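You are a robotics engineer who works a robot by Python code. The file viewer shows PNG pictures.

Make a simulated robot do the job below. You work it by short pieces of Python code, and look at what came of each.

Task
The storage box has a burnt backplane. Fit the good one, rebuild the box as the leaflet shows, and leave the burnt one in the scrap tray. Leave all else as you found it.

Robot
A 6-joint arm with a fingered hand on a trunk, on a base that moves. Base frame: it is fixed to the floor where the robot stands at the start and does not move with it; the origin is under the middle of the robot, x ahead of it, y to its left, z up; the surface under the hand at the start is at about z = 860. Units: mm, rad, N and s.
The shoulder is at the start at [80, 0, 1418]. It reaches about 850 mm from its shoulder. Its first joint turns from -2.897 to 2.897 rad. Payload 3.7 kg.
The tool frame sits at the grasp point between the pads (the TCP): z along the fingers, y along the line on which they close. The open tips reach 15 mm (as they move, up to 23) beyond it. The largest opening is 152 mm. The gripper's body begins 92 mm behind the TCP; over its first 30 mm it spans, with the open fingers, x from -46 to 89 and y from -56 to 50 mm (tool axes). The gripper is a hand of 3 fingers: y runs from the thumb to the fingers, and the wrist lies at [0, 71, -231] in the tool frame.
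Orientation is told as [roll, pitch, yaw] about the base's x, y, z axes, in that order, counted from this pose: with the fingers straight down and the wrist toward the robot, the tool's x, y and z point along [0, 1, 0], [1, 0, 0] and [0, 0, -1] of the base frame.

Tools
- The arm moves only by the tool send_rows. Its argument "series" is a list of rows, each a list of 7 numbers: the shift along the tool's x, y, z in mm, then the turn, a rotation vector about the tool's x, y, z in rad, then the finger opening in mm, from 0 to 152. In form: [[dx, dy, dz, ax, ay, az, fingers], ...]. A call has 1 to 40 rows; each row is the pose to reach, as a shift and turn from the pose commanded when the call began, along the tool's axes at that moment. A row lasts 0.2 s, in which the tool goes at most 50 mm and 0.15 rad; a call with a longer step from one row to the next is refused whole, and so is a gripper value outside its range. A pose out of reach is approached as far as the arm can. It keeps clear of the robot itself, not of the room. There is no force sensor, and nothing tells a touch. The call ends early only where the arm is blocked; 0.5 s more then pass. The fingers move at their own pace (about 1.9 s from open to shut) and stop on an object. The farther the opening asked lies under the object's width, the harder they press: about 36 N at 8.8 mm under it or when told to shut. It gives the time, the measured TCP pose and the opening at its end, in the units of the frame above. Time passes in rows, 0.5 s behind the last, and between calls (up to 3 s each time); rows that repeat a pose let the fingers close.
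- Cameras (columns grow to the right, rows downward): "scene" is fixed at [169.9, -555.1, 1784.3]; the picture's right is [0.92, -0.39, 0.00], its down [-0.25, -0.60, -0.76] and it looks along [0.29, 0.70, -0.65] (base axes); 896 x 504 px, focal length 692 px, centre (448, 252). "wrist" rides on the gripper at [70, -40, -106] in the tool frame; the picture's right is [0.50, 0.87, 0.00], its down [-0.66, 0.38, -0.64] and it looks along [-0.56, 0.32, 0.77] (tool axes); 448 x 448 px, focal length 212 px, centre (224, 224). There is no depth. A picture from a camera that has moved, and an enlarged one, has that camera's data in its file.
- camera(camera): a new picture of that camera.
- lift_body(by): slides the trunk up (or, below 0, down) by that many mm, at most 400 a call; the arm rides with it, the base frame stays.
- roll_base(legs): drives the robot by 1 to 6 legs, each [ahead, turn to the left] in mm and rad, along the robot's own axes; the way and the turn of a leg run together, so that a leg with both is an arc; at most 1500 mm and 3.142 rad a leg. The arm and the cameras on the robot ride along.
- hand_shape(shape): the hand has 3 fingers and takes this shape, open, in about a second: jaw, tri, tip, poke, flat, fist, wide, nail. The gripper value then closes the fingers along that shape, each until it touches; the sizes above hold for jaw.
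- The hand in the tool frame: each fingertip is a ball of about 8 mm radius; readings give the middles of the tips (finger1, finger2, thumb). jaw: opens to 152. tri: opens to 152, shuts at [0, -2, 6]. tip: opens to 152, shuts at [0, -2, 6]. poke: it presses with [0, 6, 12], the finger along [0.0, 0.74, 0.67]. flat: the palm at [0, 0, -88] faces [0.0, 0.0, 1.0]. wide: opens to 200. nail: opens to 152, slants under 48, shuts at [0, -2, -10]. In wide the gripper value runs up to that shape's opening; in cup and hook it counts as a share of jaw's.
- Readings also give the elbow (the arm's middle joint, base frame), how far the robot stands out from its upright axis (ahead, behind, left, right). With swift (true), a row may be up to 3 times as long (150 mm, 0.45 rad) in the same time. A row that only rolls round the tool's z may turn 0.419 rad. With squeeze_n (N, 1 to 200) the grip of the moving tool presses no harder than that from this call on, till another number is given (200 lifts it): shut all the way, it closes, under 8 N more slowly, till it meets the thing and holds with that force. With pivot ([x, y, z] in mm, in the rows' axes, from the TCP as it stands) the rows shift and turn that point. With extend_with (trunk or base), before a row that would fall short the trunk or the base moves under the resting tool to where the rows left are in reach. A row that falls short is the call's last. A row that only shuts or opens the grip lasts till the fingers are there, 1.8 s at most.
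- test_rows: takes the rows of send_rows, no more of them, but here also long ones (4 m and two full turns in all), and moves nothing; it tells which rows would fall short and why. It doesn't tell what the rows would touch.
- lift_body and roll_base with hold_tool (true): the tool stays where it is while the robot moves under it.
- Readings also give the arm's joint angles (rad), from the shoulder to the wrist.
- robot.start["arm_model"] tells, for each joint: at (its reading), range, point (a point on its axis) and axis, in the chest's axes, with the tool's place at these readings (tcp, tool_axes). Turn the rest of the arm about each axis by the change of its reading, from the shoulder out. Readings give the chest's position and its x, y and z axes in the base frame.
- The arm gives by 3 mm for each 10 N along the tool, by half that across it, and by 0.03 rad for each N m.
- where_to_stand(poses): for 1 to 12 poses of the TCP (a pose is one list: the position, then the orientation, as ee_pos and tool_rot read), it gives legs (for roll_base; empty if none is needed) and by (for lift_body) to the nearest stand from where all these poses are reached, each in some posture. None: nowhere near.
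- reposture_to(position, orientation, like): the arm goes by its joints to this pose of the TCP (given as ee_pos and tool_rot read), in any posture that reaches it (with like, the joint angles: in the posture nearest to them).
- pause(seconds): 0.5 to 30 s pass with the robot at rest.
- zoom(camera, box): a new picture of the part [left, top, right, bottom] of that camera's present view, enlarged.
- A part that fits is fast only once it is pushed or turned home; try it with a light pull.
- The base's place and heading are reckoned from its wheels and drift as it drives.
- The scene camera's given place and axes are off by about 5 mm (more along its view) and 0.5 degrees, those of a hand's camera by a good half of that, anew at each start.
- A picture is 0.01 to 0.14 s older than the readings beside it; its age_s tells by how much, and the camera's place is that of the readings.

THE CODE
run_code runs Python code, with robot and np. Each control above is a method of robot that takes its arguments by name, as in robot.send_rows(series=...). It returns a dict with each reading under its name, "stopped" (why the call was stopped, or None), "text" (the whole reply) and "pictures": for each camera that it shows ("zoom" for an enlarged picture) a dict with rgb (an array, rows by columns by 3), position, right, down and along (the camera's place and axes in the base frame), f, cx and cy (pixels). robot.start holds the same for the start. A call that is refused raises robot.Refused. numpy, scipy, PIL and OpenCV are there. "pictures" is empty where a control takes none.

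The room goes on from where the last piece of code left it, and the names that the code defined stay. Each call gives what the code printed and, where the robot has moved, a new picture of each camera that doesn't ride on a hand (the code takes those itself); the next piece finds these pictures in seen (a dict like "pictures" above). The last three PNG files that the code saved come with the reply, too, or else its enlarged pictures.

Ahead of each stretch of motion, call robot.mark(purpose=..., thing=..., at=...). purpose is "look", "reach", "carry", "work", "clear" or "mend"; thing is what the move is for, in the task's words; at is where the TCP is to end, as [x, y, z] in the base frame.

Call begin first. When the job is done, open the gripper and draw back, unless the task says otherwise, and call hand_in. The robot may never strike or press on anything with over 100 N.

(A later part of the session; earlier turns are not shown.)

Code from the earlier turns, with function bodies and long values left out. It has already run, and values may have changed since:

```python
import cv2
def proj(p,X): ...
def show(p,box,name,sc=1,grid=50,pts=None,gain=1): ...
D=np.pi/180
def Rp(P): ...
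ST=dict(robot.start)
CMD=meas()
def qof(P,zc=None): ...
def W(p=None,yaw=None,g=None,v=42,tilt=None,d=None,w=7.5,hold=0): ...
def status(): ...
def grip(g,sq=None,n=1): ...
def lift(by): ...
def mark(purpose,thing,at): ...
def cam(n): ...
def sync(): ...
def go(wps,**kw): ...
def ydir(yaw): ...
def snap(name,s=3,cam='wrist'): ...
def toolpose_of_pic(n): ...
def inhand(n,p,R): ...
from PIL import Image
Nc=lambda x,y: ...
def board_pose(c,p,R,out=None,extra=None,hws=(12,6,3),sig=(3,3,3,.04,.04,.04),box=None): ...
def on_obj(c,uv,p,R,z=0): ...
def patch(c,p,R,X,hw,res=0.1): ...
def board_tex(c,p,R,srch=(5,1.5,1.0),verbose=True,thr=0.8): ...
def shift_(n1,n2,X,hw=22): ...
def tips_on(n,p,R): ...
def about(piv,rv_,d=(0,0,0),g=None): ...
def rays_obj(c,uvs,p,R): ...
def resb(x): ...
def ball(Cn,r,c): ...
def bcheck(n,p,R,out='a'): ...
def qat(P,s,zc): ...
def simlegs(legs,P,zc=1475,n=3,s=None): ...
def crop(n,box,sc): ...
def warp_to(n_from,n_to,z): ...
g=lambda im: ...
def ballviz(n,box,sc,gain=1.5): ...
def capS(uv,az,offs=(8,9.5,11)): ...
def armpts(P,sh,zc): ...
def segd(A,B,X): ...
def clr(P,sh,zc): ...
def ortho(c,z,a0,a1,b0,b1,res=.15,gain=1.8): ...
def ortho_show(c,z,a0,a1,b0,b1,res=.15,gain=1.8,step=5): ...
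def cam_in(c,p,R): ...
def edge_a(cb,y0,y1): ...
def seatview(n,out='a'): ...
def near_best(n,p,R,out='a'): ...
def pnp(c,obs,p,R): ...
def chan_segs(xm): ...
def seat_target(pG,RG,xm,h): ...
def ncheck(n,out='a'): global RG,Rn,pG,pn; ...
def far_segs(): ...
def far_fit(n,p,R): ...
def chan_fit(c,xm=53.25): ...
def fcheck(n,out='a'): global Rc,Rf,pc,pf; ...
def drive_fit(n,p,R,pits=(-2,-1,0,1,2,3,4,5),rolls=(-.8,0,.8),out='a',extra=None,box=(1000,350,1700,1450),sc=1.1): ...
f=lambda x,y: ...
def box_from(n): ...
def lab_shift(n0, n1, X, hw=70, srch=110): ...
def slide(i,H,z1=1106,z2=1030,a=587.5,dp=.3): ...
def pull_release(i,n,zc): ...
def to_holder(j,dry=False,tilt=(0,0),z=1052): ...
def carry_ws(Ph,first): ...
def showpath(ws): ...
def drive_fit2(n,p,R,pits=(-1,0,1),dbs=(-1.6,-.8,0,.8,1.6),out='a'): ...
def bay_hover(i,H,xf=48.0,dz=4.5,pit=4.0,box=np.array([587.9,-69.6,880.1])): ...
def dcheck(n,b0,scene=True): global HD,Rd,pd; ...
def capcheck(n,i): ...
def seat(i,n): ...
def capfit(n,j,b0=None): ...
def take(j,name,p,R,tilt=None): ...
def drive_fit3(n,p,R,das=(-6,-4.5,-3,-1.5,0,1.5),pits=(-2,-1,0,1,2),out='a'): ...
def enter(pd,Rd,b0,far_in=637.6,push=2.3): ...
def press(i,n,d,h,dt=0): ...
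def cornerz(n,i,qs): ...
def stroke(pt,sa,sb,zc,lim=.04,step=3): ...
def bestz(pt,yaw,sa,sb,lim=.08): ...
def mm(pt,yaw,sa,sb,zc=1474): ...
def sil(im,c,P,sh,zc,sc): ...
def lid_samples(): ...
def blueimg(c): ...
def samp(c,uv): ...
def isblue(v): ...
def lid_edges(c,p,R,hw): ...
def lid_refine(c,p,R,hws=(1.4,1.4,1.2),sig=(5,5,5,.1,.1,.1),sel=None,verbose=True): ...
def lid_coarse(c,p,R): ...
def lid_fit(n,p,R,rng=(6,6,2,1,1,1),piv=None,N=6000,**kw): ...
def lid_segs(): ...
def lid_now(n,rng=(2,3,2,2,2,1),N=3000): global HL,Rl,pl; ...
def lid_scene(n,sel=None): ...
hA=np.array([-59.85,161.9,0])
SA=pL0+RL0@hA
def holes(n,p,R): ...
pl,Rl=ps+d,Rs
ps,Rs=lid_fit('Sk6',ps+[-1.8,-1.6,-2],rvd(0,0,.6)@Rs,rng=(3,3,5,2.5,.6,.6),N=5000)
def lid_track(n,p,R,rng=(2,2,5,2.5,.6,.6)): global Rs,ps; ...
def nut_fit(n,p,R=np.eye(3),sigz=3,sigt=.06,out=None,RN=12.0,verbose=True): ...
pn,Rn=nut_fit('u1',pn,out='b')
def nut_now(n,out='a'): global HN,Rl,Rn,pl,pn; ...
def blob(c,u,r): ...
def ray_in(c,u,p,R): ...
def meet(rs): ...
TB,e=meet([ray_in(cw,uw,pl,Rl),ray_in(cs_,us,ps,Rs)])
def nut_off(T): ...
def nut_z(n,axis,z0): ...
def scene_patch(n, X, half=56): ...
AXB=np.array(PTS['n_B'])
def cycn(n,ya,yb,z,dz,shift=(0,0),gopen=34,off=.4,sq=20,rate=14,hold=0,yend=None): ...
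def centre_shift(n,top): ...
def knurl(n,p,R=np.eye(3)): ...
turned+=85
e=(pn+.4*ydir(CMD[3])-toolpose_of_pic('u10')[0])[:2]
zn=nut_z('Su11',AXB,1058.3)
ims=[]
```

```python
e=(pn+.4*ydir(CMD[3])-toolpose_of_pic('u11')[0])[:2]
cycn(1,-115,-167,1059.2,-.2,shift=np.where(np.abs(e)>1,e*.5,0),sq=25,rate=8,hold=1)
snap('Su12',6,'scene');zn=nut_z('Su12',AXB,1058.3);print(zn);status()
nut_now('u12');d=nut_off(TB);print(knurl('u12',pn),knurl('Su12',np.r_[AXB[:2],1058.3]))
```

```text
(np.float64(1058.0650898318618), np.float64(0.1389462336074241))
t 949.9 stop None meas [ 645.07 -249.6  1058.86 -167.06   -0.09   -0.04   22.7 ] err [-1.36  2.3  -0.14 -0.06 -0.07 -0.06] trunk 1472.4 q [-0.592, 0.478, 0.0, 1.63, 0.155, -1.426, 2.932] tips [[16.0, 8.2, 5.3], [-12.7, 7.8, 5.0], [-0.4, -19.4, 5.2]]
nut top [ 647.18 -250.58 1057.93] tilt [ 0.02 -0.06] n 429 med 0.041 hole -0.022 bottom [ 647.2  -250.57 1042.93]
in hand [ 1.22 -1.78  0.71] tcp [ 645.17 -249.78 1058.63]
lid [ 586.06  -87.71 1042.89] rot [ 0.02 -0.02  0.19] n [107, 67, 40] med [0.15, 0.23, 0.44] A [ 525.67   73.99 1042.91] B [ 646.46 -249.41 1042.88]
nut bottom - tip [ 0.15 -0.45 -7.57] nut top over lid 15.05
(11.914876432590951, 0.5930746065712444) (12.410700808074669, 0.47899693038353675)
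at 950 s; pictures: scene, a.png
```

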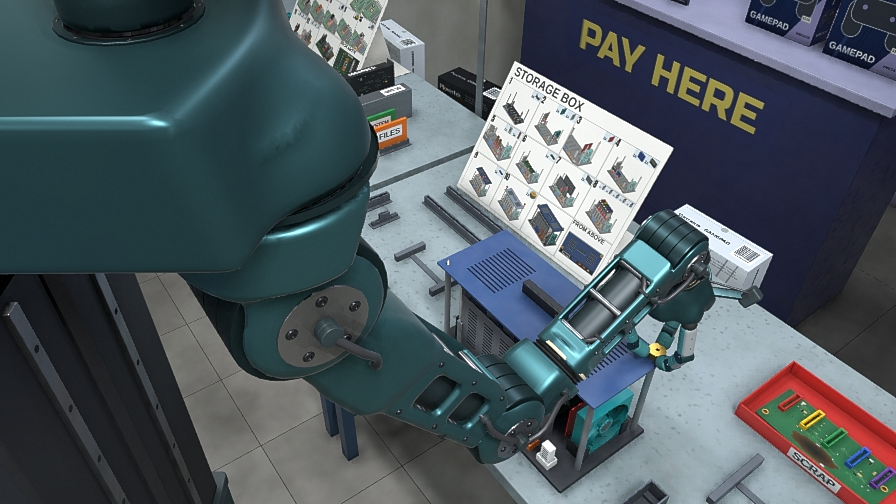

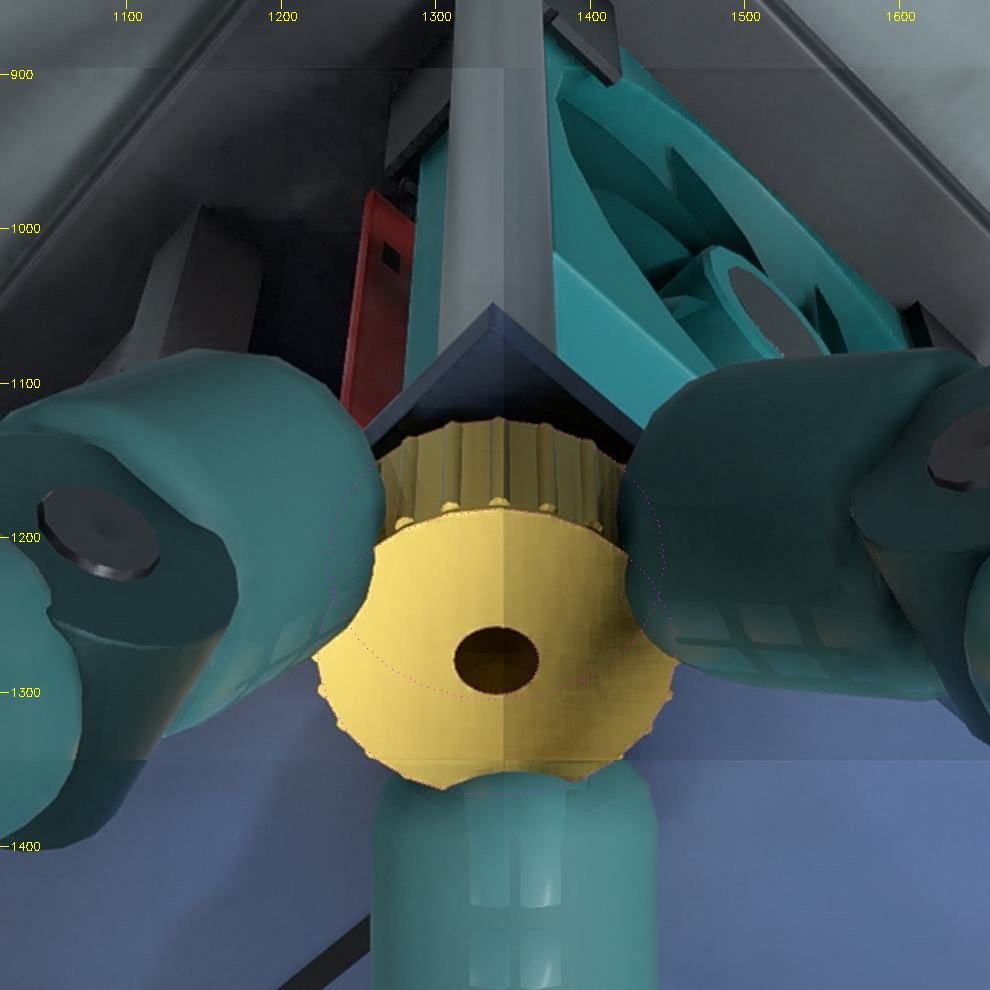

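```python
import inspect
snap('Sv0',6,'scene');print(nut_z('Sv0',AXB,1058.1),knurl('Sv0',np.r_[AXB[:2],1058.1]))
mark('work','thumb nut',[*AXB[:2],1059])
cycn(1,-130,-167,1059.2,-.2,sq=25,rate=8,hold=1)
status()
snap('Sv1',6,'scene');print(nut_z('Sv1',AXB,1058.1),knurl('Sv1',np.r_[AXB[:2],1058.1]))
snap('v1',6);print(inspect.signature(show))
```

```text
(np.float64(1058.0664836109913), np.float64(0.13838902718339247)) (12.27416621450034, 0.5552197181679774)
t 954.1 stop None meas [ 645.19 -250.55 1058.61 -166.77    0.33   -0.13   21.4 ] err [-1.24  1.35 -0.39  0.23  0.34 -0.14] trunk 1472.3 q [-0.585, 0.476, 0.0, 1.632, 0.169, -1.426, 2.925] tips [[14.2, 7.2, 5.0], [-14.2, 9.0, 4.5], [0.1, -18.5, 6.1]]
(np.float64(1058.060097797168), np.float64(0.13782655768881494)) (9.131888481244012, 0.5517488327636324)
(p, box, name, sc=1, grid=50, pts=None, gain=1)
at 954 s; pictures: scene, 8986_zoom.png, 8987_zoom.png, 8988_zoom.png
```

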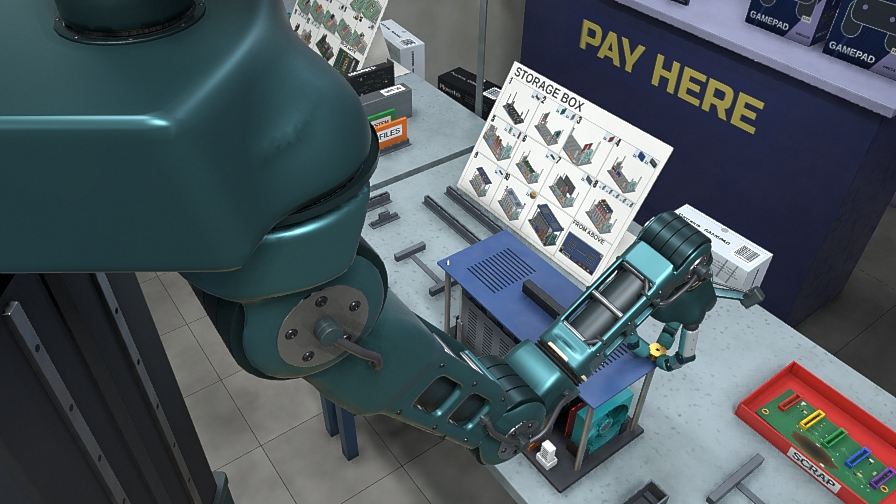

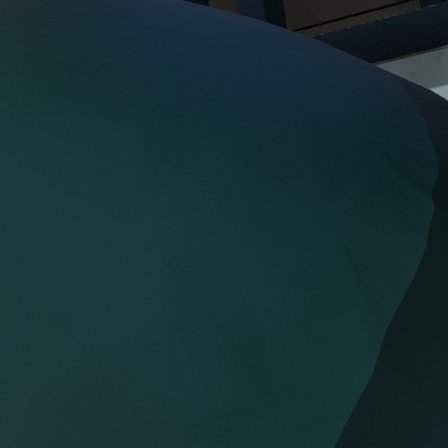

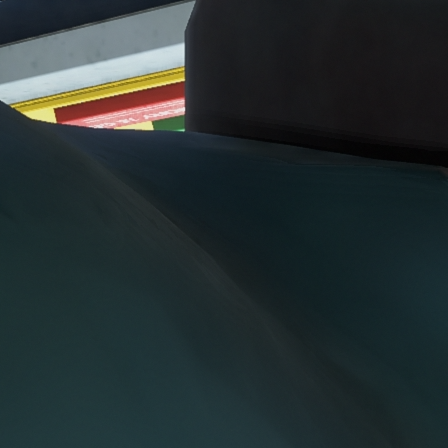

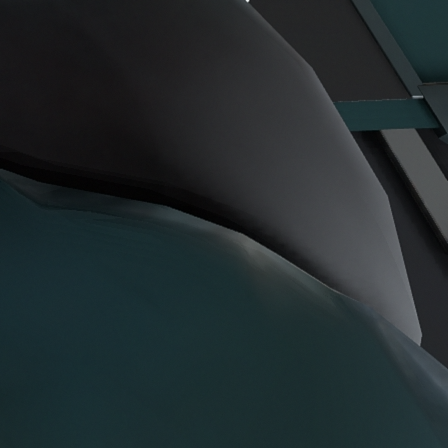

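```python
NA=np.array([509.5,-643.6,876.2])
TA_=NA+2.3*ydir(-150)
for zc in (1472,1430,1400,1390,1380):
    print(zc,[ (z,round(qof(np.r_[TA_[:2],z,-150,0,0,35],zc)[1],3)) for z in (975,903,875)])
ws=[W(g=35),W([646.4,-251.9,1092],-164,35,v=25),W([600,-400,1085],-155,35),W([*TA_[:2],975],-150,40)]
Ps=go(ws,dry=True)
for P in Ps: 
    q,m=qof(P);print(np.round(P,1),np.round(q,2),round(m,2))
c=cam('Sv1');print(proj(c,NA))
u=proj(c,NA)
```

```text
1472 [(975, np.float64(0.246)), (903, np.float64(-0.127)), (875, np.float64(-0.284))]
1430 [(975, np.float64(0.378)), (903, np.float64(0.103)), (875, np.float64(-0.051))]
1400 [(975, np.float64(0.298)), (903, np.float64(0.246)), (875, np.float64(0.113))]
1390 [(975, np.float64(0.273)), (903, np.float64(0.291)), (875, np.float64(0.161))]
1380 [(975, np.float64(0.248)), (903, np.float64(0.335)), (875, np.float64(0.209))]
rows 16 min margin 0.08 at row 0 [ 646.43 -251.9  1059.   -167.  ] q [-0.59, 0.48, 0.0, 1.62, 0.16, -1.43, 2.93] max dq 0.20
every row is in reach
fingertips at the last pose, as now bent (base frame): [[652.0, -517.0, 970.0], [633.0, -497.0, 970.0], [662.0, -488.0, 969.0]]
[ 646.4 -251.9 1059.  -167.    -0.     0.     5. ] [-0.59  0.48  0.    1.62  0.16 -1.43  2.93] 0.08
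[ 646.4 -251.9 1059.  -167.    -0.     0.    18.6] [-0.59  0.48  0.    1.62  0.16 -1.43  2.93] 0.08
[ 646.4 -251.9 1063.5 -166.6   -0.     0.    31.3] [-0.59  0.49  0.    1.63  0.17 -1.44  2.92] 0.08
[ 645.7 -254.  1080.5 -164.9   -0.     0.    35. ] [-0.58  0.51  0.    1.66  0.19 -1.5   2.9 ] 0.1
[ 639.1 -275.3 1090.4 -162.6   -0.     0.    35. ] [-0.52  0.51  0.    1.7   0.25 -1.56  2.83] 0.17
[ 627.1 -313.4 1089.1 -160.3   -0.     0.    35. ] [-0.42  0.5   0.    1.73  0.33 -1.59  2.73] 0.28
[ 615.  -352.2 1087.3 -157.9   -0.     0.    35. ] [-0.32  0.49  0.    1.73  0.41 -1.63  2.62] 0.37
[ 602.7 -390.6 1083.9 -155.7   -0.     0.    35.1] [-0.22  0.49  0.    1.71  0.49 -1.67  2.51] 0.34
[ 589.8 -427.  1072.8 -154.5   -0.     0.    35.6] [-0.13  0.49  0.    1.66  0.54 -1.67  2.41] 0.33
[ 576.5 -462.1 1057.1 -153.7   -0.     0.    36.3] [-0.04  0.49  0.    1.6   0.59 -1.66  2.3 ] 0.34
[ 563.3 -497.2 1041.3 -153.    -0.     0.    37. ] [ 0.04  0.5   0.    1.51  0.62 -1.65  2.19] 0.36
[ 550.  -532.4 1025.5 -152.3   -0.     0.    37.7] [ 0.12  0.53  0.    1.41  0.65 -1.63  2.07] 0.37
[ 536.7 -567.5 1009.7 -151.6   -0.     0.    38.4] [ 0.2   0.57  0.    1.27  0.67 -1.61  1.95] 0.4
[ 523.4 -602.6  993.9 -150.9   -0.     0.    39.1] [ 0.27  0.63  0.    1.1   0.68 -1.57  1.82] 0.43
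[ 511.8 -633.4  980.1 -150.2   -0.     0.    39.8] [ 0.32  0.71  0.    0.9   0.69 -1.52  1.69] 0.33
[ 507.5 -644.8  975.  -150.    -0.     0.    40. ] [ 0.34  0.74  0.    0.81  0.7  -1.5   1.63] 0.24
[4881.23 4375.86]
at 954 s; pictures: scene
```

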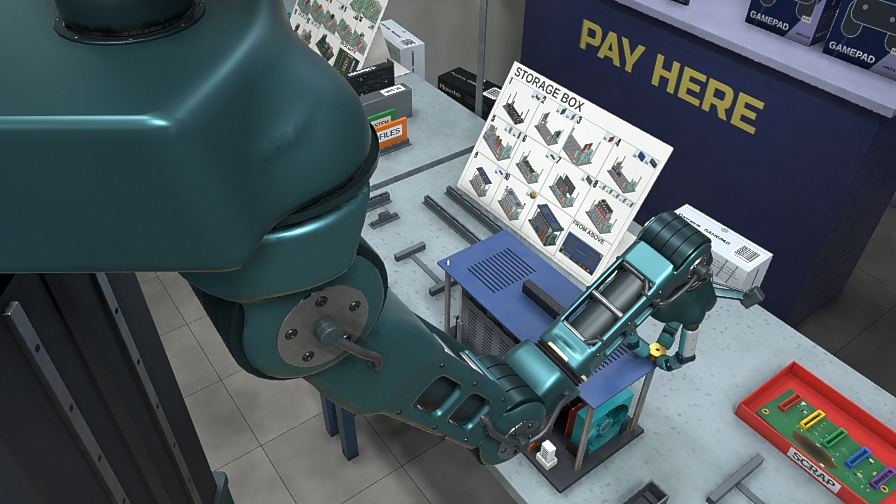

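```python
mark('clear','thumb nut',[646.4,-251.9,1092])
grip(35)
mark('reach','second thumb nut',[*TA_[:2],875.6])
ws=[W([646.4,-251.9,1094],-164,35,v=25),W([600,-400,1085],-155,35),W([*TA_[:2],980],-150,40)]
go(ws)
lift(-77);sync()
snap('w0',6)
pn,Rn=nut_fit('w0',NA,out='a');print(pn,Rn[:,2],toolpose_of_pic('w0')[0],CMD)
show(cam('w0'),[0,0,2688,2688],'b',sc=1/3,grid=600)
```

```text
t 955.9 stop None meas [ 646.63 -251.91 1058.53 -166.98    0.14   -0.17   35.5 ] err [ 0.2  -0.02 -0.47  0.02  0.15 -0.18] trunk 1471.9 q [-0.585, 0.478, 0.0, 1.63, 0.164, -1.424, 2.925] tips [[22.1, 13.3, 6.0], [-22.3, 12.4, 6.5], [0.1, -26.3, 5.8]]
rows 14 min margin 0.08 at row 0 [ 646.43 -251.9  1066.71 -166.34] q [-0.58, 0.49, 0.0, 1.64, 0.17, -1.45, 2.92] max dq 0.19
t 959.2 stop None meas [ 507.91 -642.84  979.16 -150.06    0.05   -0.01   39.8 ] err [ 0.4   1.91 -0.84 -0.06  0.06 -0.03] trunk 1471.9 q [0.342, 0.731, 0.0, 0.852, 0.696, -1.517, 1.655] tips [[24.5, 14.3, 6.3], [-23.9, 13.8, 6.6], [-0.3, -29.0, 5.7]]
t 960.7 stop None meas [ 508.74 -644.57  903.1  -150.11   -0.     -0.03   39.8 ] err [ 1.23  0.18  0.1  -0.11  0.01 -0.04] trunk 1397.7 q [0.342, 0.733, 0.0, 0.841, 0.696, -1.508, 1.649] tips [[24.5, 14.3, 6.3], [-23.9, 13.8, 6.6], [-0.3, -29.0, 5.7]]
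nut top [ 510.18 -644.45  876.4 ] tilt [0.1  0.06] n 480 med 0.026 hole -0.023 bottom [ 510.17 -644.43  861.4 ]
[ 510.18 -644.45  876.4 ] [ 0. -0.  1.] [ 508.55 -644.52  903.34] [ 507.7  -643.73  903.05 -150.02   -0.02    0.01   40.  ]
at 961 s; pictures: scene, a.png, b.png
```

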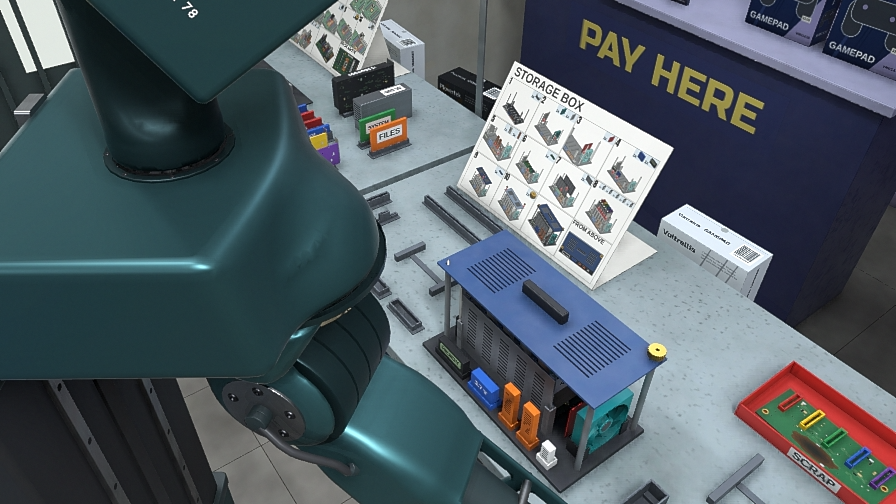

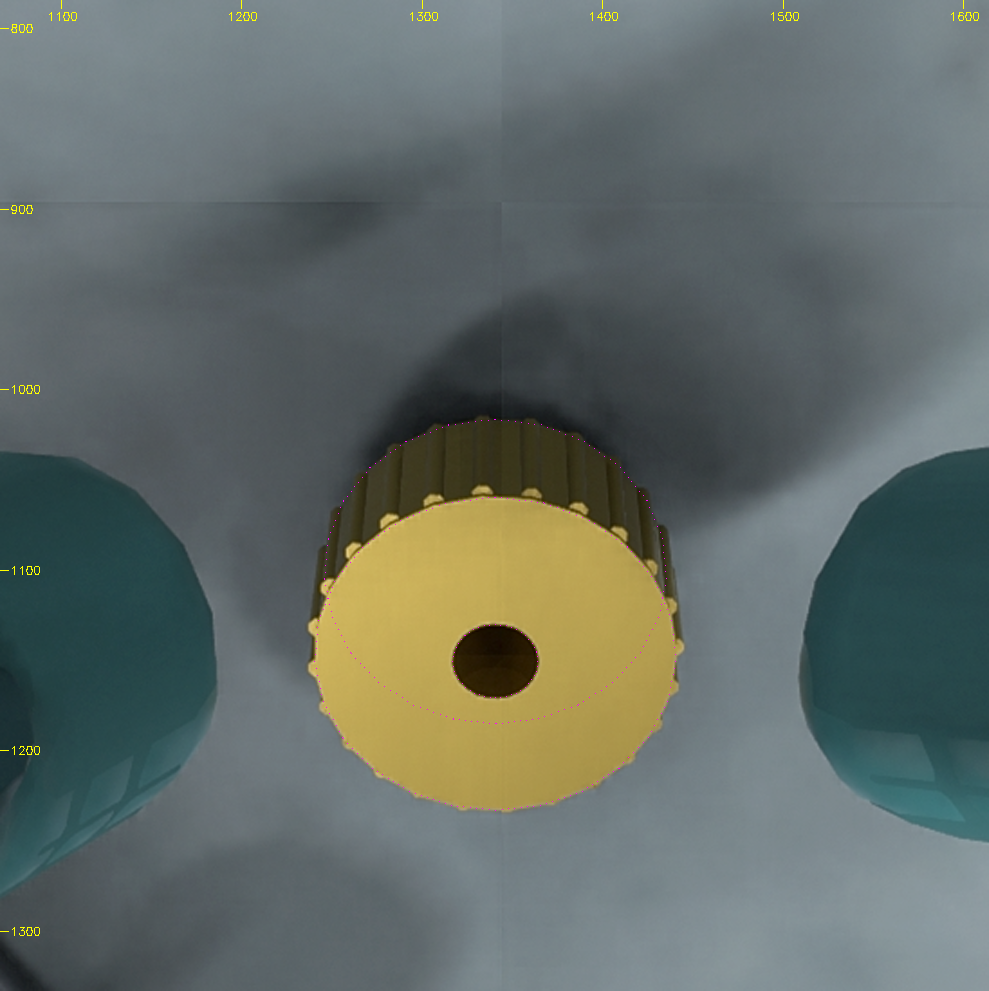

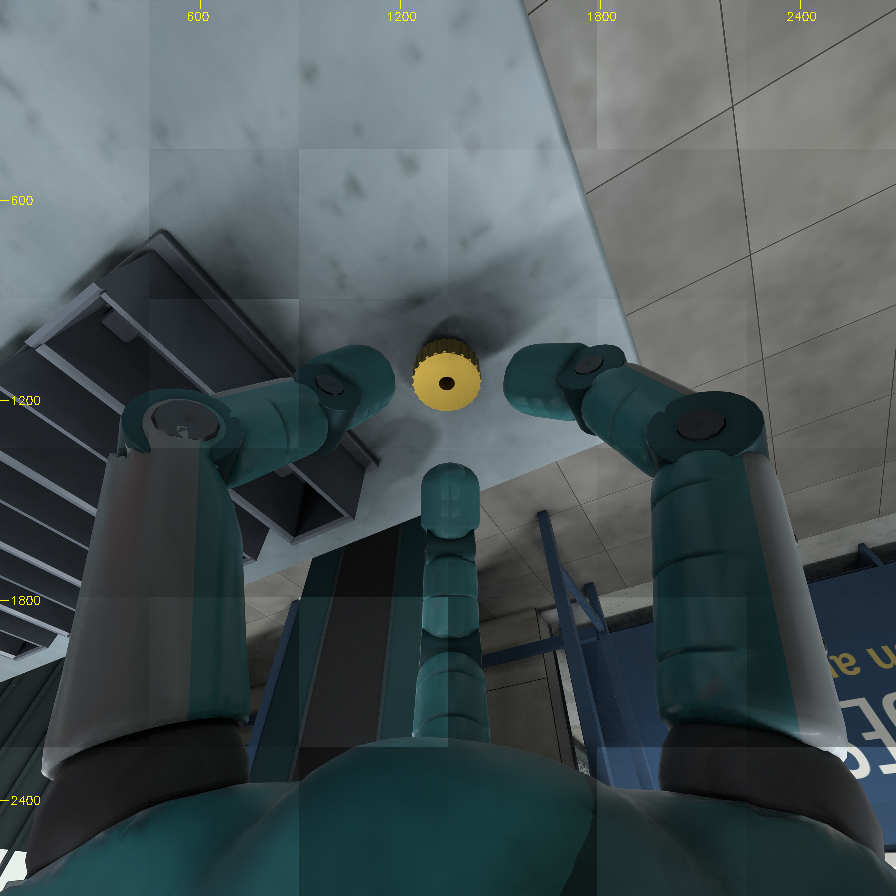

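```python
snap('Sw0',6,'scene')
print('nutB',nut_z('Sw0',AXB,1058.1))
tgt=pn+1.8*ydir(-150)+[0,0,-.6];g_=CMD[:3]+tgt-toolpose_of_pic('w0')[0];print(g_)
go([W(g_,-150,37,v=14)])
grip(0,20,n=3)
snap('w1',6)
pn,Rn=nut_fit('w1',pn,out='a');HN=inhand('w1',pn,Rn);print(HN[0],HN[1][:,2],toolpose_of_pic('w1')[0])
```

```text
nutB (np.float64(1058.0826372095398), np.float64(0.10979872673615174))
[ 507.78 -644.56  875.51]
rows 4 min margin 0.15 at row 3 [ 507.78 -644.56  875.51 -150.  ] q [0.34, 0.76, 0.0, 0.68, 0.7, -1.41, 1.56] max dq 0.07
t 961.8 stop None meas [ 508.72 -646.1   875.08 -150.18    0.07   -0.03   38.2 ] err [ 0.94 -1.53 -0.43 -0.18  0.09 -0.04] trunk 1397.7 q [0.344, 0.777, 0.0, 0.644, 0.709, -1.393, 1.55] tips [[22.8, 12.6, 5.9], [-22.7, 13.0, 6.0], [0.2, -26.7, 6.4]]
t 963.6 stop None meas [ 507.94 -645.49  874.26 -150.15    0.07   -0.02   23.1 ] err [ 0.16 -0.92 -1.25 -0.15  0.09 -0.03] trunk 1397.7 q [0.344, 0.773, 0.0, 0.648, 0.709, -1.393, 1.55] tips [[13.7, 8.6, 5.0], [-15.5, 9.3, 5.5], [-0.4, -18.4, 4.0]]
nut top [ 507.74 -644.86  876.06] tilt [-0.5   0.16] n 480 med 0.037 hole -0.002 bottom [ 507.7  -644.99  861.06]
[-0.58 -0.22 -1.63] [-0.01 -0.01 -1.  ] [ 507.84 -645.47  874.43]
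at 964 s; pictures: scene, a.png
```

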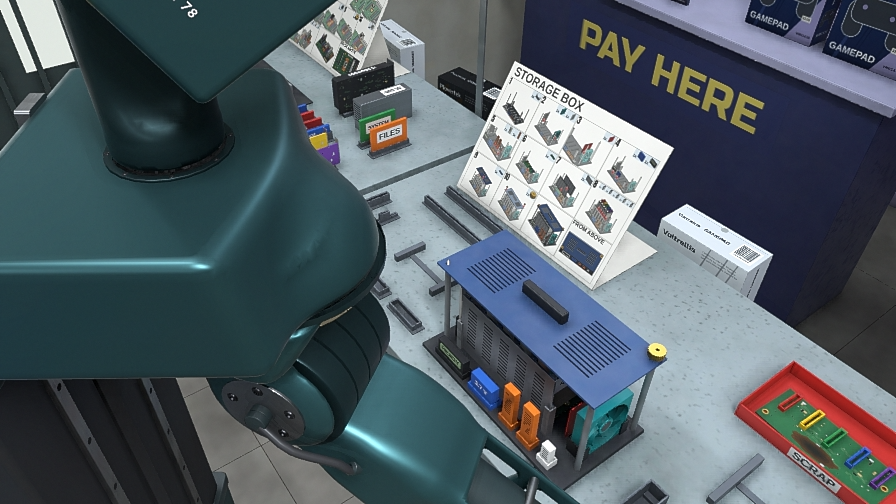

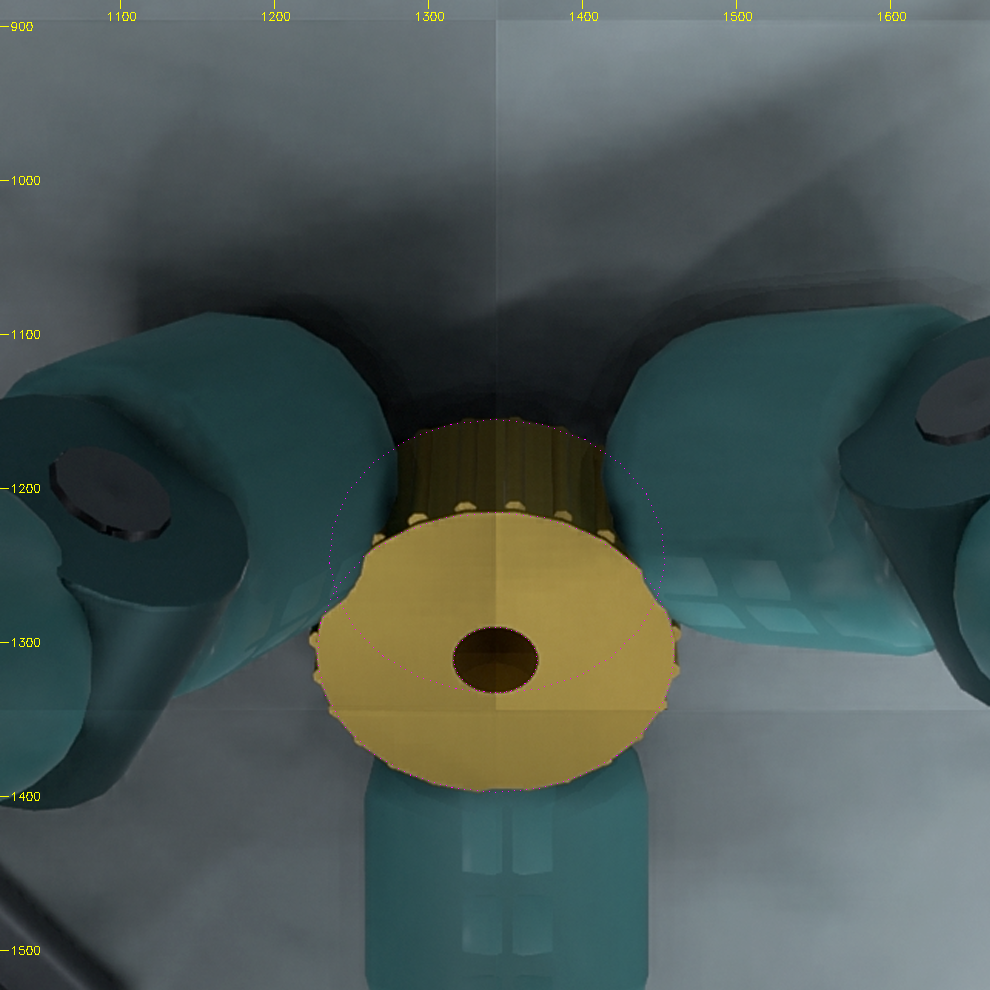

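```python
for a,b,z in [(520,-520,1040),(530,-400,1080),(540,-300,1092),(540,-200,1092),(540,-100,1092),(535,0,1092),(529,73,1087),(529,73,1070),(529,73,1060)]:
    ok=[y for y in range(-200,20,4) if (lambda r:r[0] is not None and r[1]>.04)(qof(np.r_[a,b,z,y,0,0,0],1475))]
    print((a,b,z),(ok[0],ok[-1]) if ok else None,len(ok))
p_,R_=ps.copy(),Rs.copy();print(ps,Rs,SA,hA,TB)
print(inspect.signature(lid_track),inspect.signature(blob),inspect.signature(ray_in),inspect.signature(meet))
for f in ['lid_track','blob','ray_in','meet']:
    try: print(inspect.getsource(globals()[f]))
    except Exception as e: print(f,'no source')
```

```text
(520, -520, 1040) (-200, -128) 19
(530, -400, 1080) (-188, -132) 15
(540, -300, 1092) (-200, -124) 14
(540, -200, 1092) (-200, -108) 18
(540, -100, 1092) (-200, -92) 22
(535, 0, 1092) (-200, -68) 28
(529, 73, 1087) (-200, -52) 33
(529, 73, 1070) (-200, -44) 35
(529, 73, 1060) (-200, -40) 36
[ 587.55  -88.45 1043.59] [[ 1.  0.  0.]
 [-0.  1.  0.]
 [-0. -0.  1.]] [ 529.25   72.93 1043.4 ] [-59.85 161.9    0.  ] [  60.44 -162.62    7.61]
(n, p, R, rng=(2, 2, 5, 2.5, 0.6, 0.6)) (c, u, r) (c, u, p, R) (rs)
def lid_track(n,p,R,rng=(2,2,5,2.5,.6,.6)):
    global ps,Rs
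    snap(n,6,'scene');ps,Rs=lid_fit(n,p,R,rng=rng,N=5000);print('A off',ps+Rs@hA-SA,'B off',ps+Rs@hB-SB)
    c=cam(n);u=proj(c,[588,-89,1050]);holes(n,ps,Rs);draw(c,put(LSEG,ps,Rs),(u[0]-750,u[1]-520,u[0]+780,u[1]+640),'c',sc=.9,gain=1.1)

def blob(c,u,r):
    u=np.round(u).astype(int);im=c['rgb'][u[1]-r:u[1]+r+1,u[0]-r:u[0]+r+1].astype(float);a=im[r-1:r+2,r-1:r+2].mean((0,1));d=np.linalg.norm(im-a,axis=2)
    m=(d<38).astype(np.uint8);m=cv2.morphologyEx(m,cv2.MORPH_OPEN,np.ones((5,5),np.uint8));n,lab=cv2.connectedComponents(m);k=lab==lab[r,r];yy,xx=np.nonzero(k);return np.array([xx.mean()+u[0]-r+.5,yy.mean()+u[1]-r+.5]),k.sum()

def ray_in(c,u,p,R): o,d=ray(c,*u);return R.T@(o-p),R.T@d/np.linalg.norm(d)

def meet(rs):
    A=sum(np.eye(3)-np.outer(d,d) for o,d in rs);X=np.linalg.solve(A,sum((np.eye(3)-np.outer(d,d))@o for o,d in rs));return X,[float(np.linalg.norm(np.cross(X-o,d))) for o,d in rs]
at 964 s; pictures: none, as the robot has not moved
```

```python
ps0,Rs0=ps.copy(),Rs.copy()
ps,Rs=lid_fit('Sw0',ps,Rs,rng=(1,1,1,.3,.3,.3),N=4000);print(ps,ps0)
mark('carry','second thumb nut',[529,73,1064])
lift(1475-ST['chest position'][2]);sync();print(CMD)
hov=np.array([529.0,73.1,1086])-Rp(np.r_[0,0,0,-52,0,0,0])@np.r_[HN[0][:2],0];print(hov)
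ws=[W([520,-560,1020],-148,0),W([545,-400,1090],-145,0),W([560,-200,1097],-125,0),W([545,-20,1096],-78,0),W(hov,-52,0)]
Ps=go(ws,dry=True)
for P in Ps[::2]: 
    q,m=qof(P);print(np.round(P,1),np.round(q,2),round(m,2))
```

```text
lid [ 587.54  -88.42 1043.63] rot [-0.07  0.07 -0.21] n [240, 144, 131] med [0.16, 0.18, 0.47] A [ 528.3    73.7  1043.52] B [ 646.79 -250.55 1043.74]
[ 587.54  -88.42 1043.63] [ 587.55  -88.45 1043.59]
t 965.1 stop None meas [ 507.23 -644.65  951.91 -150.07    0.      0.     23.1 ] err [-0.54 -0.09 -0.91 -0.07  0.02 -0.  ] trunk 1475.2 q [0.344, 0.773, 0.0, 0.651, 0.707, -1.396, 1.55] tips [[13.7, 8.6, 5.0], [-15.5, 9.3, 5.5], [-0.4, -18.4, 4.0]]
[ 507.7  -644.85  952.32 -150.     -0.03    0.02    0.  ]
[ 529.59   73.28 1086.  ]
rows 23 min margin 0.07 at row 21 [ 531.02   64.61 1086.93  -54.42] q [-1.16, 0.72, 0.0, 1.28, 0.76, -1.94, 1.81] max dq 0.28
every row is in reach
fingertips at the last pose, as now bent (base frame): [[507.0, 206.0, 1081.0], [491.0, 182.0, 1081.0], [478.0, 211.0, 1081.0]]
[ 509.2 -634.3  960.7 -149.8   -0.     0.     0. ] [ 0.33  0.72  0.    0.79  0.7  -1.46  1.61] 0.23
[ 518.1 -573.1 1008.8 -148.3   -0.     0.     0. ] [ 0.24  0.55  0.    1.29  0.69 -1.67  1.88] 0.34
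[ 529.4 -499.7 1046.4 -146.9   -0.     0.     0. ] [ 0.1   0.46  0.    1.61  0.68 -1.78  2.1 ] 0.23
[ 541.2 -423.8 1079.3 -145.4   -0.     0.     0. ] [-0.06  0.41  0.    1.83  0.65 -1.84  2.3 ] 0.17
[ 549.3 -342.8 1092.  -139.3   -0.     0.     0. ] [-0.25  0.38  0.    1.94  0.63 -1.87  2.4 ] 0.14
[ 555.5 -259.5 1094.9 -130.9   -0.     0.     0. ] [-0.46  0.37  0.    1.97  0.6  -1.86  2.46] 0.15
[ 558.5 -183.9 1096.9 -120.6   -0.     0.     0. ] [-0.64  0.39  0.    1.93  0.6  -1.85  2.45] 0.16
[ 553.9 -126.4 1096.6 -105.8   -0.     0.     0. ] [-0.77  0.43  0.    1.86  0.66 -1.88  2.35] 0.13
[ 549.1  -69.2 1096.3  -90.8   -0.     0.     0. ] [-0.89  0.5   0.    1.75  0.71 -1.9   2.23] 0.1
[ 543.6  -12.6 1094.9  -75.9   -0.     0.     0. ] [-1.01  0.58  0.    1.59  0.74 -1.92  2.08] 0.08
[ 534.9   41.1 1089.4  -61.    -0.     0.     0. ] [-1.12  0.67  0.    1.39  0.76 -1.93  1.9 ] 0.07
[ 529.6   73.3 1086.   -52.    -0.     0.     0. ] [-1.18  0.74  0.    1.24  0.75 -1.93  1.78] 0.07
at 965 s; pictures: scene
```

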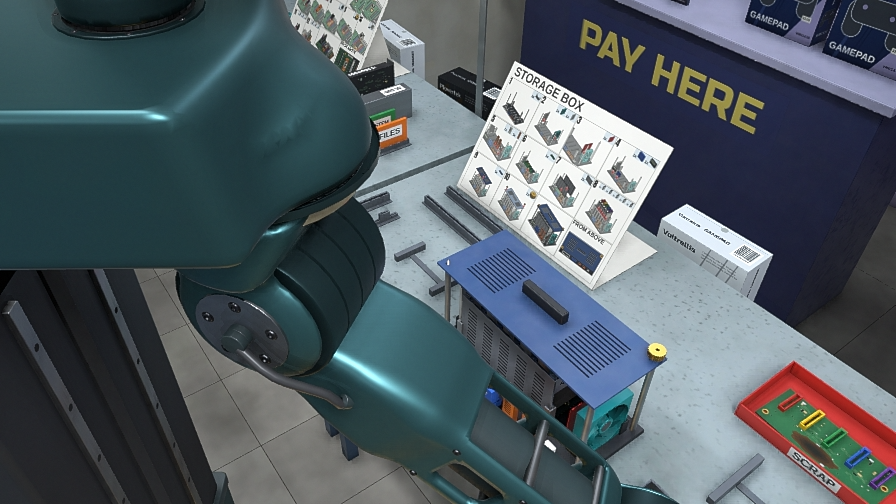

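```python
go(ws)
nut_now('w2')
c=cam('w2');TA0=Rs.T@(np.r_[SA[:2],ps[2]]-ps)+[0,0,7.6];u=proj(c,pl+Rl@TA0);print(TA0,u)
show(c,[u[0]-250,u[1]-200,u[0]+250,u[1]+350],'b',sc=1.8,grid=50,pts=[u],gain=1.5)
cs=cam('Sw0');us=proj(cs,ps+Rs@TA0);print(us)
show(cs,[us[0]-70,us[1]-55,us[0]+70,us[1]+85],'c',sc=6,grid=20,pts=[us])
```

```text
rows 23 min margin 0.07 at row 21 [ 531.02   64.61 1086.93  -54.42] q [-1.16, 0.72, 0.0, 1.28, 0.76, -1.94, 1.81] max dq 0.28
t 970.3 stop None meas [ 528.52   73.98 1085.7   -52.04    0.22    0.1    23.  ] err [-1.07  0.7  -0.3  -0.04  0.24  0.08] trunk 1475.2 q [-1.182, 0.731, 0.0, 1.246, 0.759, -1.932, 1.78] tips [[13.7, 8.6, 5.0], [-15.5, 9.3, 5.5], [-0.4, -18.4, 4.0]]
nut top [ 525.71   57.19 1073.61] tilt [-3.03 -7.04] n 237 med 0.307 hole 0.085 bottom [ 527.54   56.4  1058.75]
in hand [-12.7   11.49  11.89] tcp [ 528.68   74.02 1085.55]
lid [ 587.14  -87.56 1042.63] rot [0.02 0.17 0.19] n [89, 61, 104] med [0.1, 0.32, 0.21] A [ 526.76   74.14 1042.87] B [ 647.53 -249.26 1042.39]
[-58.89 161.13   7.71] [1343.47 1133.61]
[2691.3  1558.38]
at 970 s; pictures: scene, a.png, b.png, c.png
```

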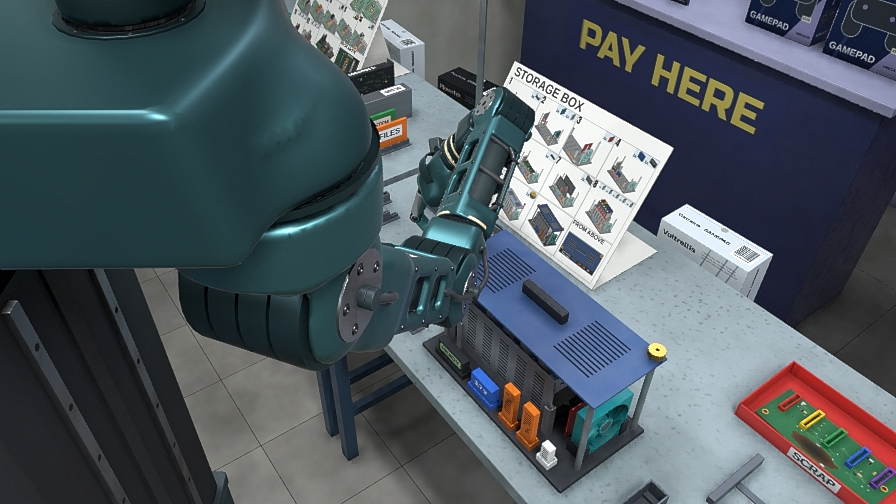

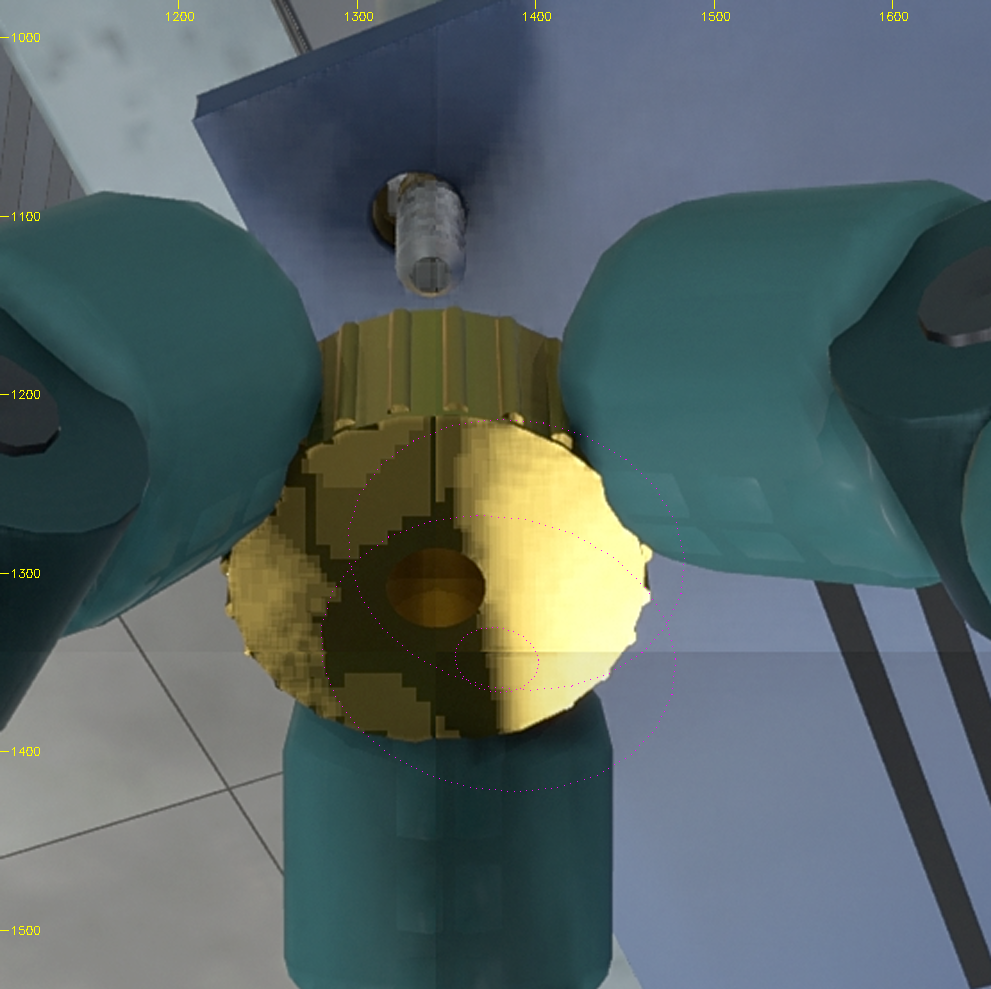

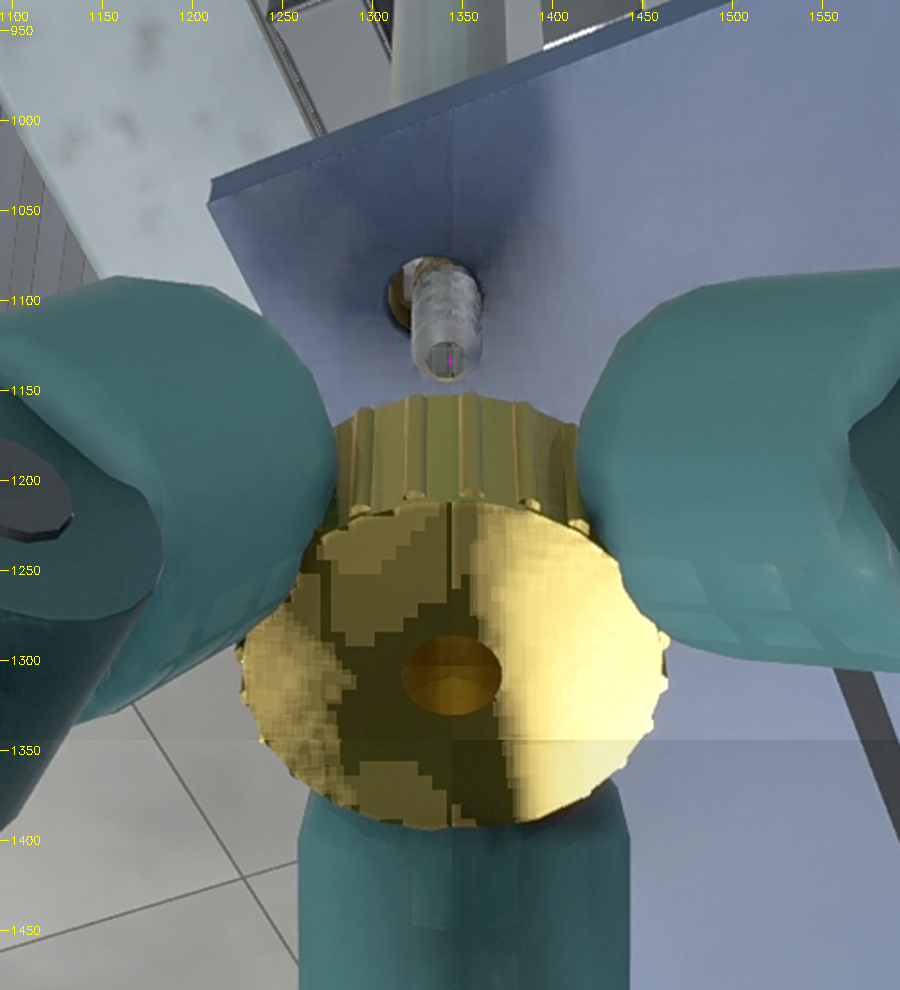

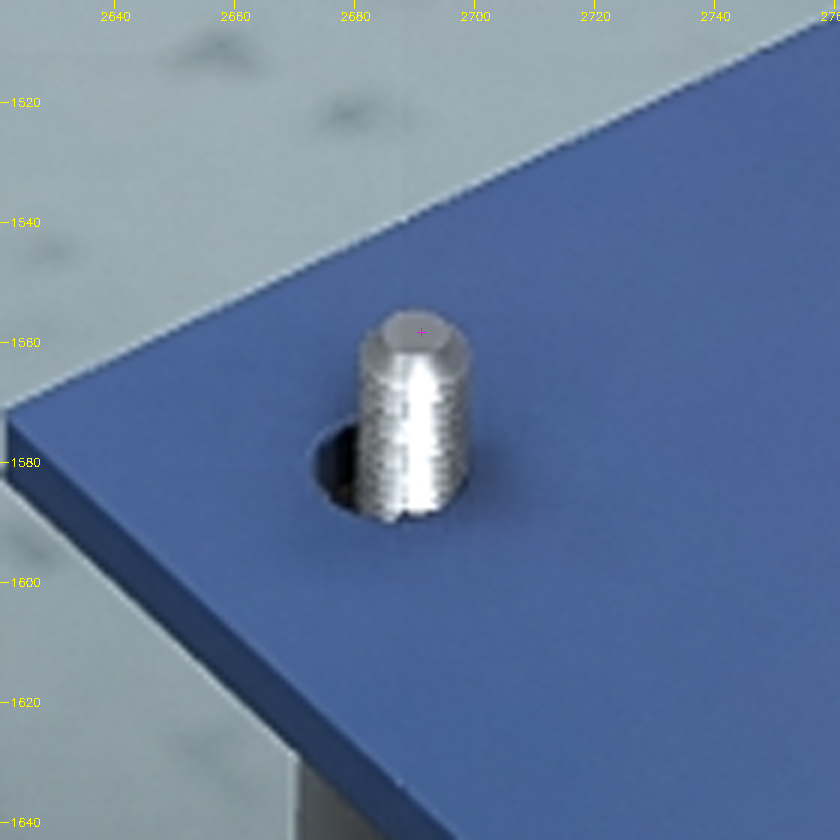

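```python
c1=cam('w1');p1,R1=nut_fit('w1',[507.74,-644.86,876.06],verbose=False);HN=inhand('w1',p1,R1);HN1=(HN[0].copy(),HN[1].copy())
print('hole px w1',proj(c1,p1))
c=cam('w2');x,Rt_=toolpose_of_pic('w2');pn,Rn=x+Rt_@HN[0],Rt_@HN[1]
if Rn[2,2]<0: print('flip',Rn)
print('pred hole px',proj(c,pn),Rn[:,2])
th=np.arange(0,360,2)*D;U_=np.c_[np.cos(th),np.sin(th),0*th]
def nutpts(p,R): return np.r_[(U_*11.9)@R.T+p,(U_[::2]*2.8)@R.T+p,(U_*11.9-[0,0,15])@R.T+p]
u=proj(c,pn);show(c,[u[0]-150,u[1]-190,u[0]+150,u[1]+110],'a',sc=3.2,grid=50,pts=None,gain=1.2)
from PIL import Image,ImageDraw
def over(c,P,box,name,sc=3,gain=1.2):
    box=[int(b) for b in box];im=np.clip(c['rgb'][box[1]:box[3],box[0]:box[2]]*gain,0,255).astype(np.uint8);im=cv2.resize(im,None,fx=sc,fy=sc,interpolation=cv2.INTER_CUBIC)
    for q in proj(c,P): cv2.circle(im,(int((q[0]-box[0])*sc),int((q[1]-box[1])*sc)),1,(255,0,255),-1)
    Image.fromarray(im).save(name+'.png')
over(c,nutpts(pn,Rn),[u[0]-150,u[1]-210,u[0]+150,u[1]+110],'a')
TAs,res=meet([ray_in(c,(1340.6,1133.0),pl,Rl),ray_in(cam('Sw0'),(2690.2,1558.2),ps,Rs)]);print(TAs,res)
d=nut_off(TAs)
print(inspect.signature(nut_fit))
```

```text
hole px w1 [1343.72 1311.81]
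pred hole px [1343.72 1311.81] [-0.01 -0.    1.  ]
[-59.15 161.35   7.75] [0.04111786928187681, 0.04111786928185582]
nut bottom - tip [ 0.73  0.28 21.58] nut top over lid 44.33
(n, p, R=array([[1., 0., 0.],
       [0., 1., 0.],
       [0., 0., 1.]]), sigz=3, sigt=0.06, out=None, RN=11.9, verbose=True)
at 970 s; pictures: a.png
```

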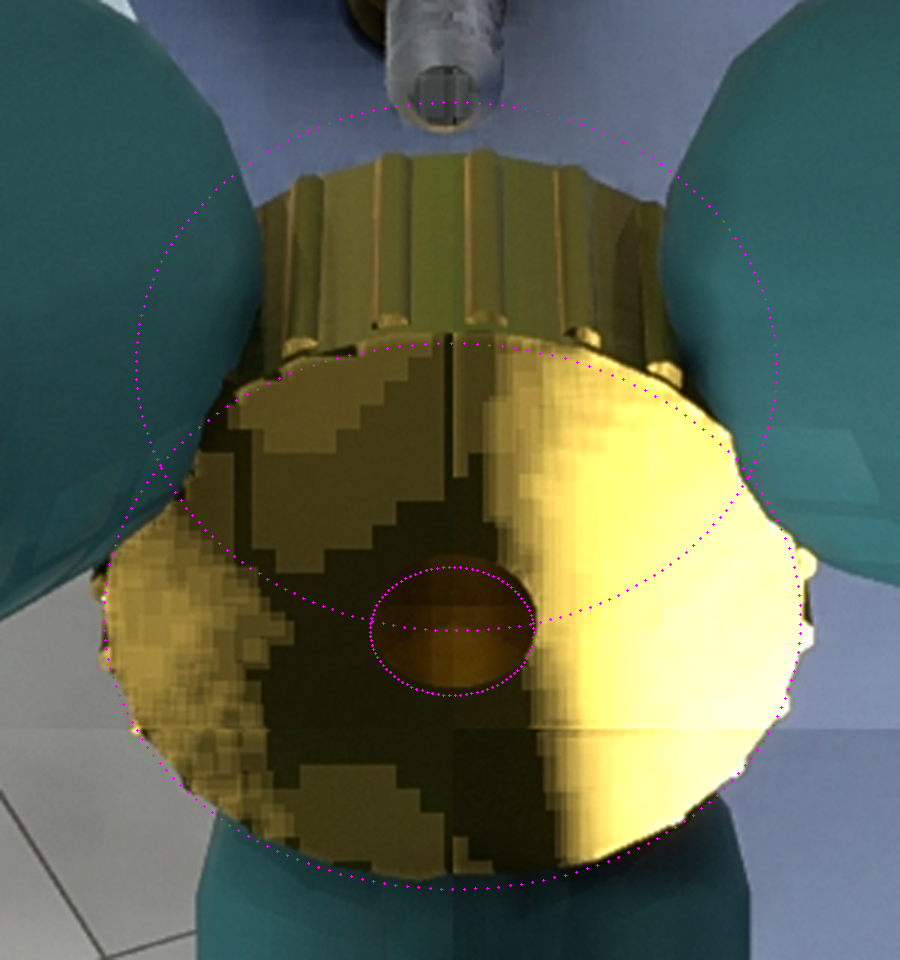

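```python
from scipy.optimize import least_squares
from scipy.spatial.transform import Rotation as Rot_
from scipy.ndimage import map_coordinates,gaussian_filter
def nut_edge(n,p,R,out=None,rngs=(7,4,2.5),hb=None,sigz=1.5,sigt=.02,verbose=True):
    c=cam(n);u0=proj(c,p);x0,y0=int(u0[0]-220),int(u0[1]-260)
    im=gaussian_filter(np.sqrt(c['rgb'][y0:y0+460,x0:x0+440].astype(float)),(1,1,0))
    cd=(c['position']-p)[:2];a0=np.arctan2(cd[1],cd[0])
    def ring(r,z,angs): t=a0+np.array(angs)*D;return np.c_[r*np.cos(t),r*np.sin(t),z+0*t],np.c_[np.cos(t),np.sin(t),0*t]
    parts=[ring(11.9,0,np.r_[-28:29:1.]),ring(11.9,0,np.r_[95:266:1.5]),ring(2.8,0,np.r_[0:360:4.])]
    if hb: parts.append(ring(11.9,-hb,np.r_[-25:26:1.]))
    M=np.vstack([a for a,b in parts]);Nn=np.vstack([b for a,b in parts]);grp=np.concatenate([[i]*len(a) for i,(a,b) in enumerate(parts)])
    v=np.zeros(6);p0=p.copy()
    def pose(v): return p0+v[:3],Rot_.from_rotvec([v[3],v[4],0]).as_matrix()@R
    # keep model azimuth fixed in the table frame
    def Rz0(Rm): z=Rm[:,2];x=np.cross([0,1,0],z);x/=np.linalg.norm(x);return np.c_[x,np.cross(z,x),z]
    def pr(v,dM=0): pp,RR=pose(v);return proj(c,(M+dM)@Rz0(RR).T+pp)
    for rg in rngs:
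        u=pr(v);tn=pr(v,np.cross([0,0,1],Nn)*.05)-u;nr=np.c_[tn[:,1],-tn[:,0]];nr/=np.linalg.norm(nr,axis=1)[:,None]
        nr*=np.sign(((pr(v,Nn*.05)-u)*nr).sum(1))[:,None]
        s=np.arange(-rg,rg+.01,.25);Q=u[:,None]+nr[:,None]*s[None,:,None]-[x0+.5,y0+.5]
        val=np.stack([map_coordinates(im[...,k],[Q[...,1],Q[...,0]],order=1) for k in range(3)],-1);g=np.linalg.norm(np.gradient(val,axis=1),axis=2)
        k=g.argmax(1);ok=(k>0)&(k<len(s)-1)&(g.max(1)>.03);E=u+nr*s[k][:,None]
        def f(w):
            r=((pr(w[:6]*[1,1,1,1,1,0])-E)*nr).sum(1)+np.where(grp==2,w[5],0)
            return np.r_[r[ok],w[2]/sigz*3,w[3]/sigt*3,w[4]/sigt*3,w[5]*3]
        so=least_squares(f,v,loss='cauchy',f_scale=.7);v=so.x
    pp,RR=pose(v);RR=Rz0(RR)
    if verbose: print('nut top',pp,'axis',np.round(RR[:2,2]/D,2),'n',ok.sum(),'med',np.median(np.abs(so.fun[:-4])).round(2),'hole',v[5].round(2))
    if out: over(c,M@RR.T+pp,[u0[0]-150,u0[1]-210,u0[0]+150,u0[1]+110],out)
    return pp,RR
for hb in (None,11,11.5,12): nut_edge('w1',p1,R1,hb=hb)
print(p1,np.round(R1[:2,2]/D,2))
for hb in (None,11,11.5,12): r_=nut_edge('w2',pn,Rn,hb=hb,out='a' if hb==11 else None)
```

```text
nut top [ 507.93 -644.96  876.34] axis [0.08 0.63] n 251 med 0.2 hole 0.1
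nut top [ 507.94 -644.96  876.36] axis [0.09 0.63] n 303 med 0.24 hole 0.09
nut top [ 507.29 -644.58  875.42] axis [0.82 0.19] n 296 med 0.3 hole 0.19
nut top [ 506.54 -644.16  874.34] axis [ 1.71 -0.21] n 294 med 0.48 hole 0.27
[ 507.75 -644.86  876.07] [0.16 0.52]
nut top [ 528.34   74.3  1087.31] axis [-0.04 -0.06] n 235 med 0.34 hole 0.48
nut top [ 528.28   74.15 1087.11] axis [0.02 0.13] n 283 med 0.33 hole 0.49
nut top [ 527.99   73.42 1086.12] axis [0.36 1.18] n 279 med 0.46 hole 0.54
nut top [ 527.69   72.69 1085.11] axis [0.71 2.03] n 278 med 0.51 hole 0.62
at 970 s; pictures: a.png
```

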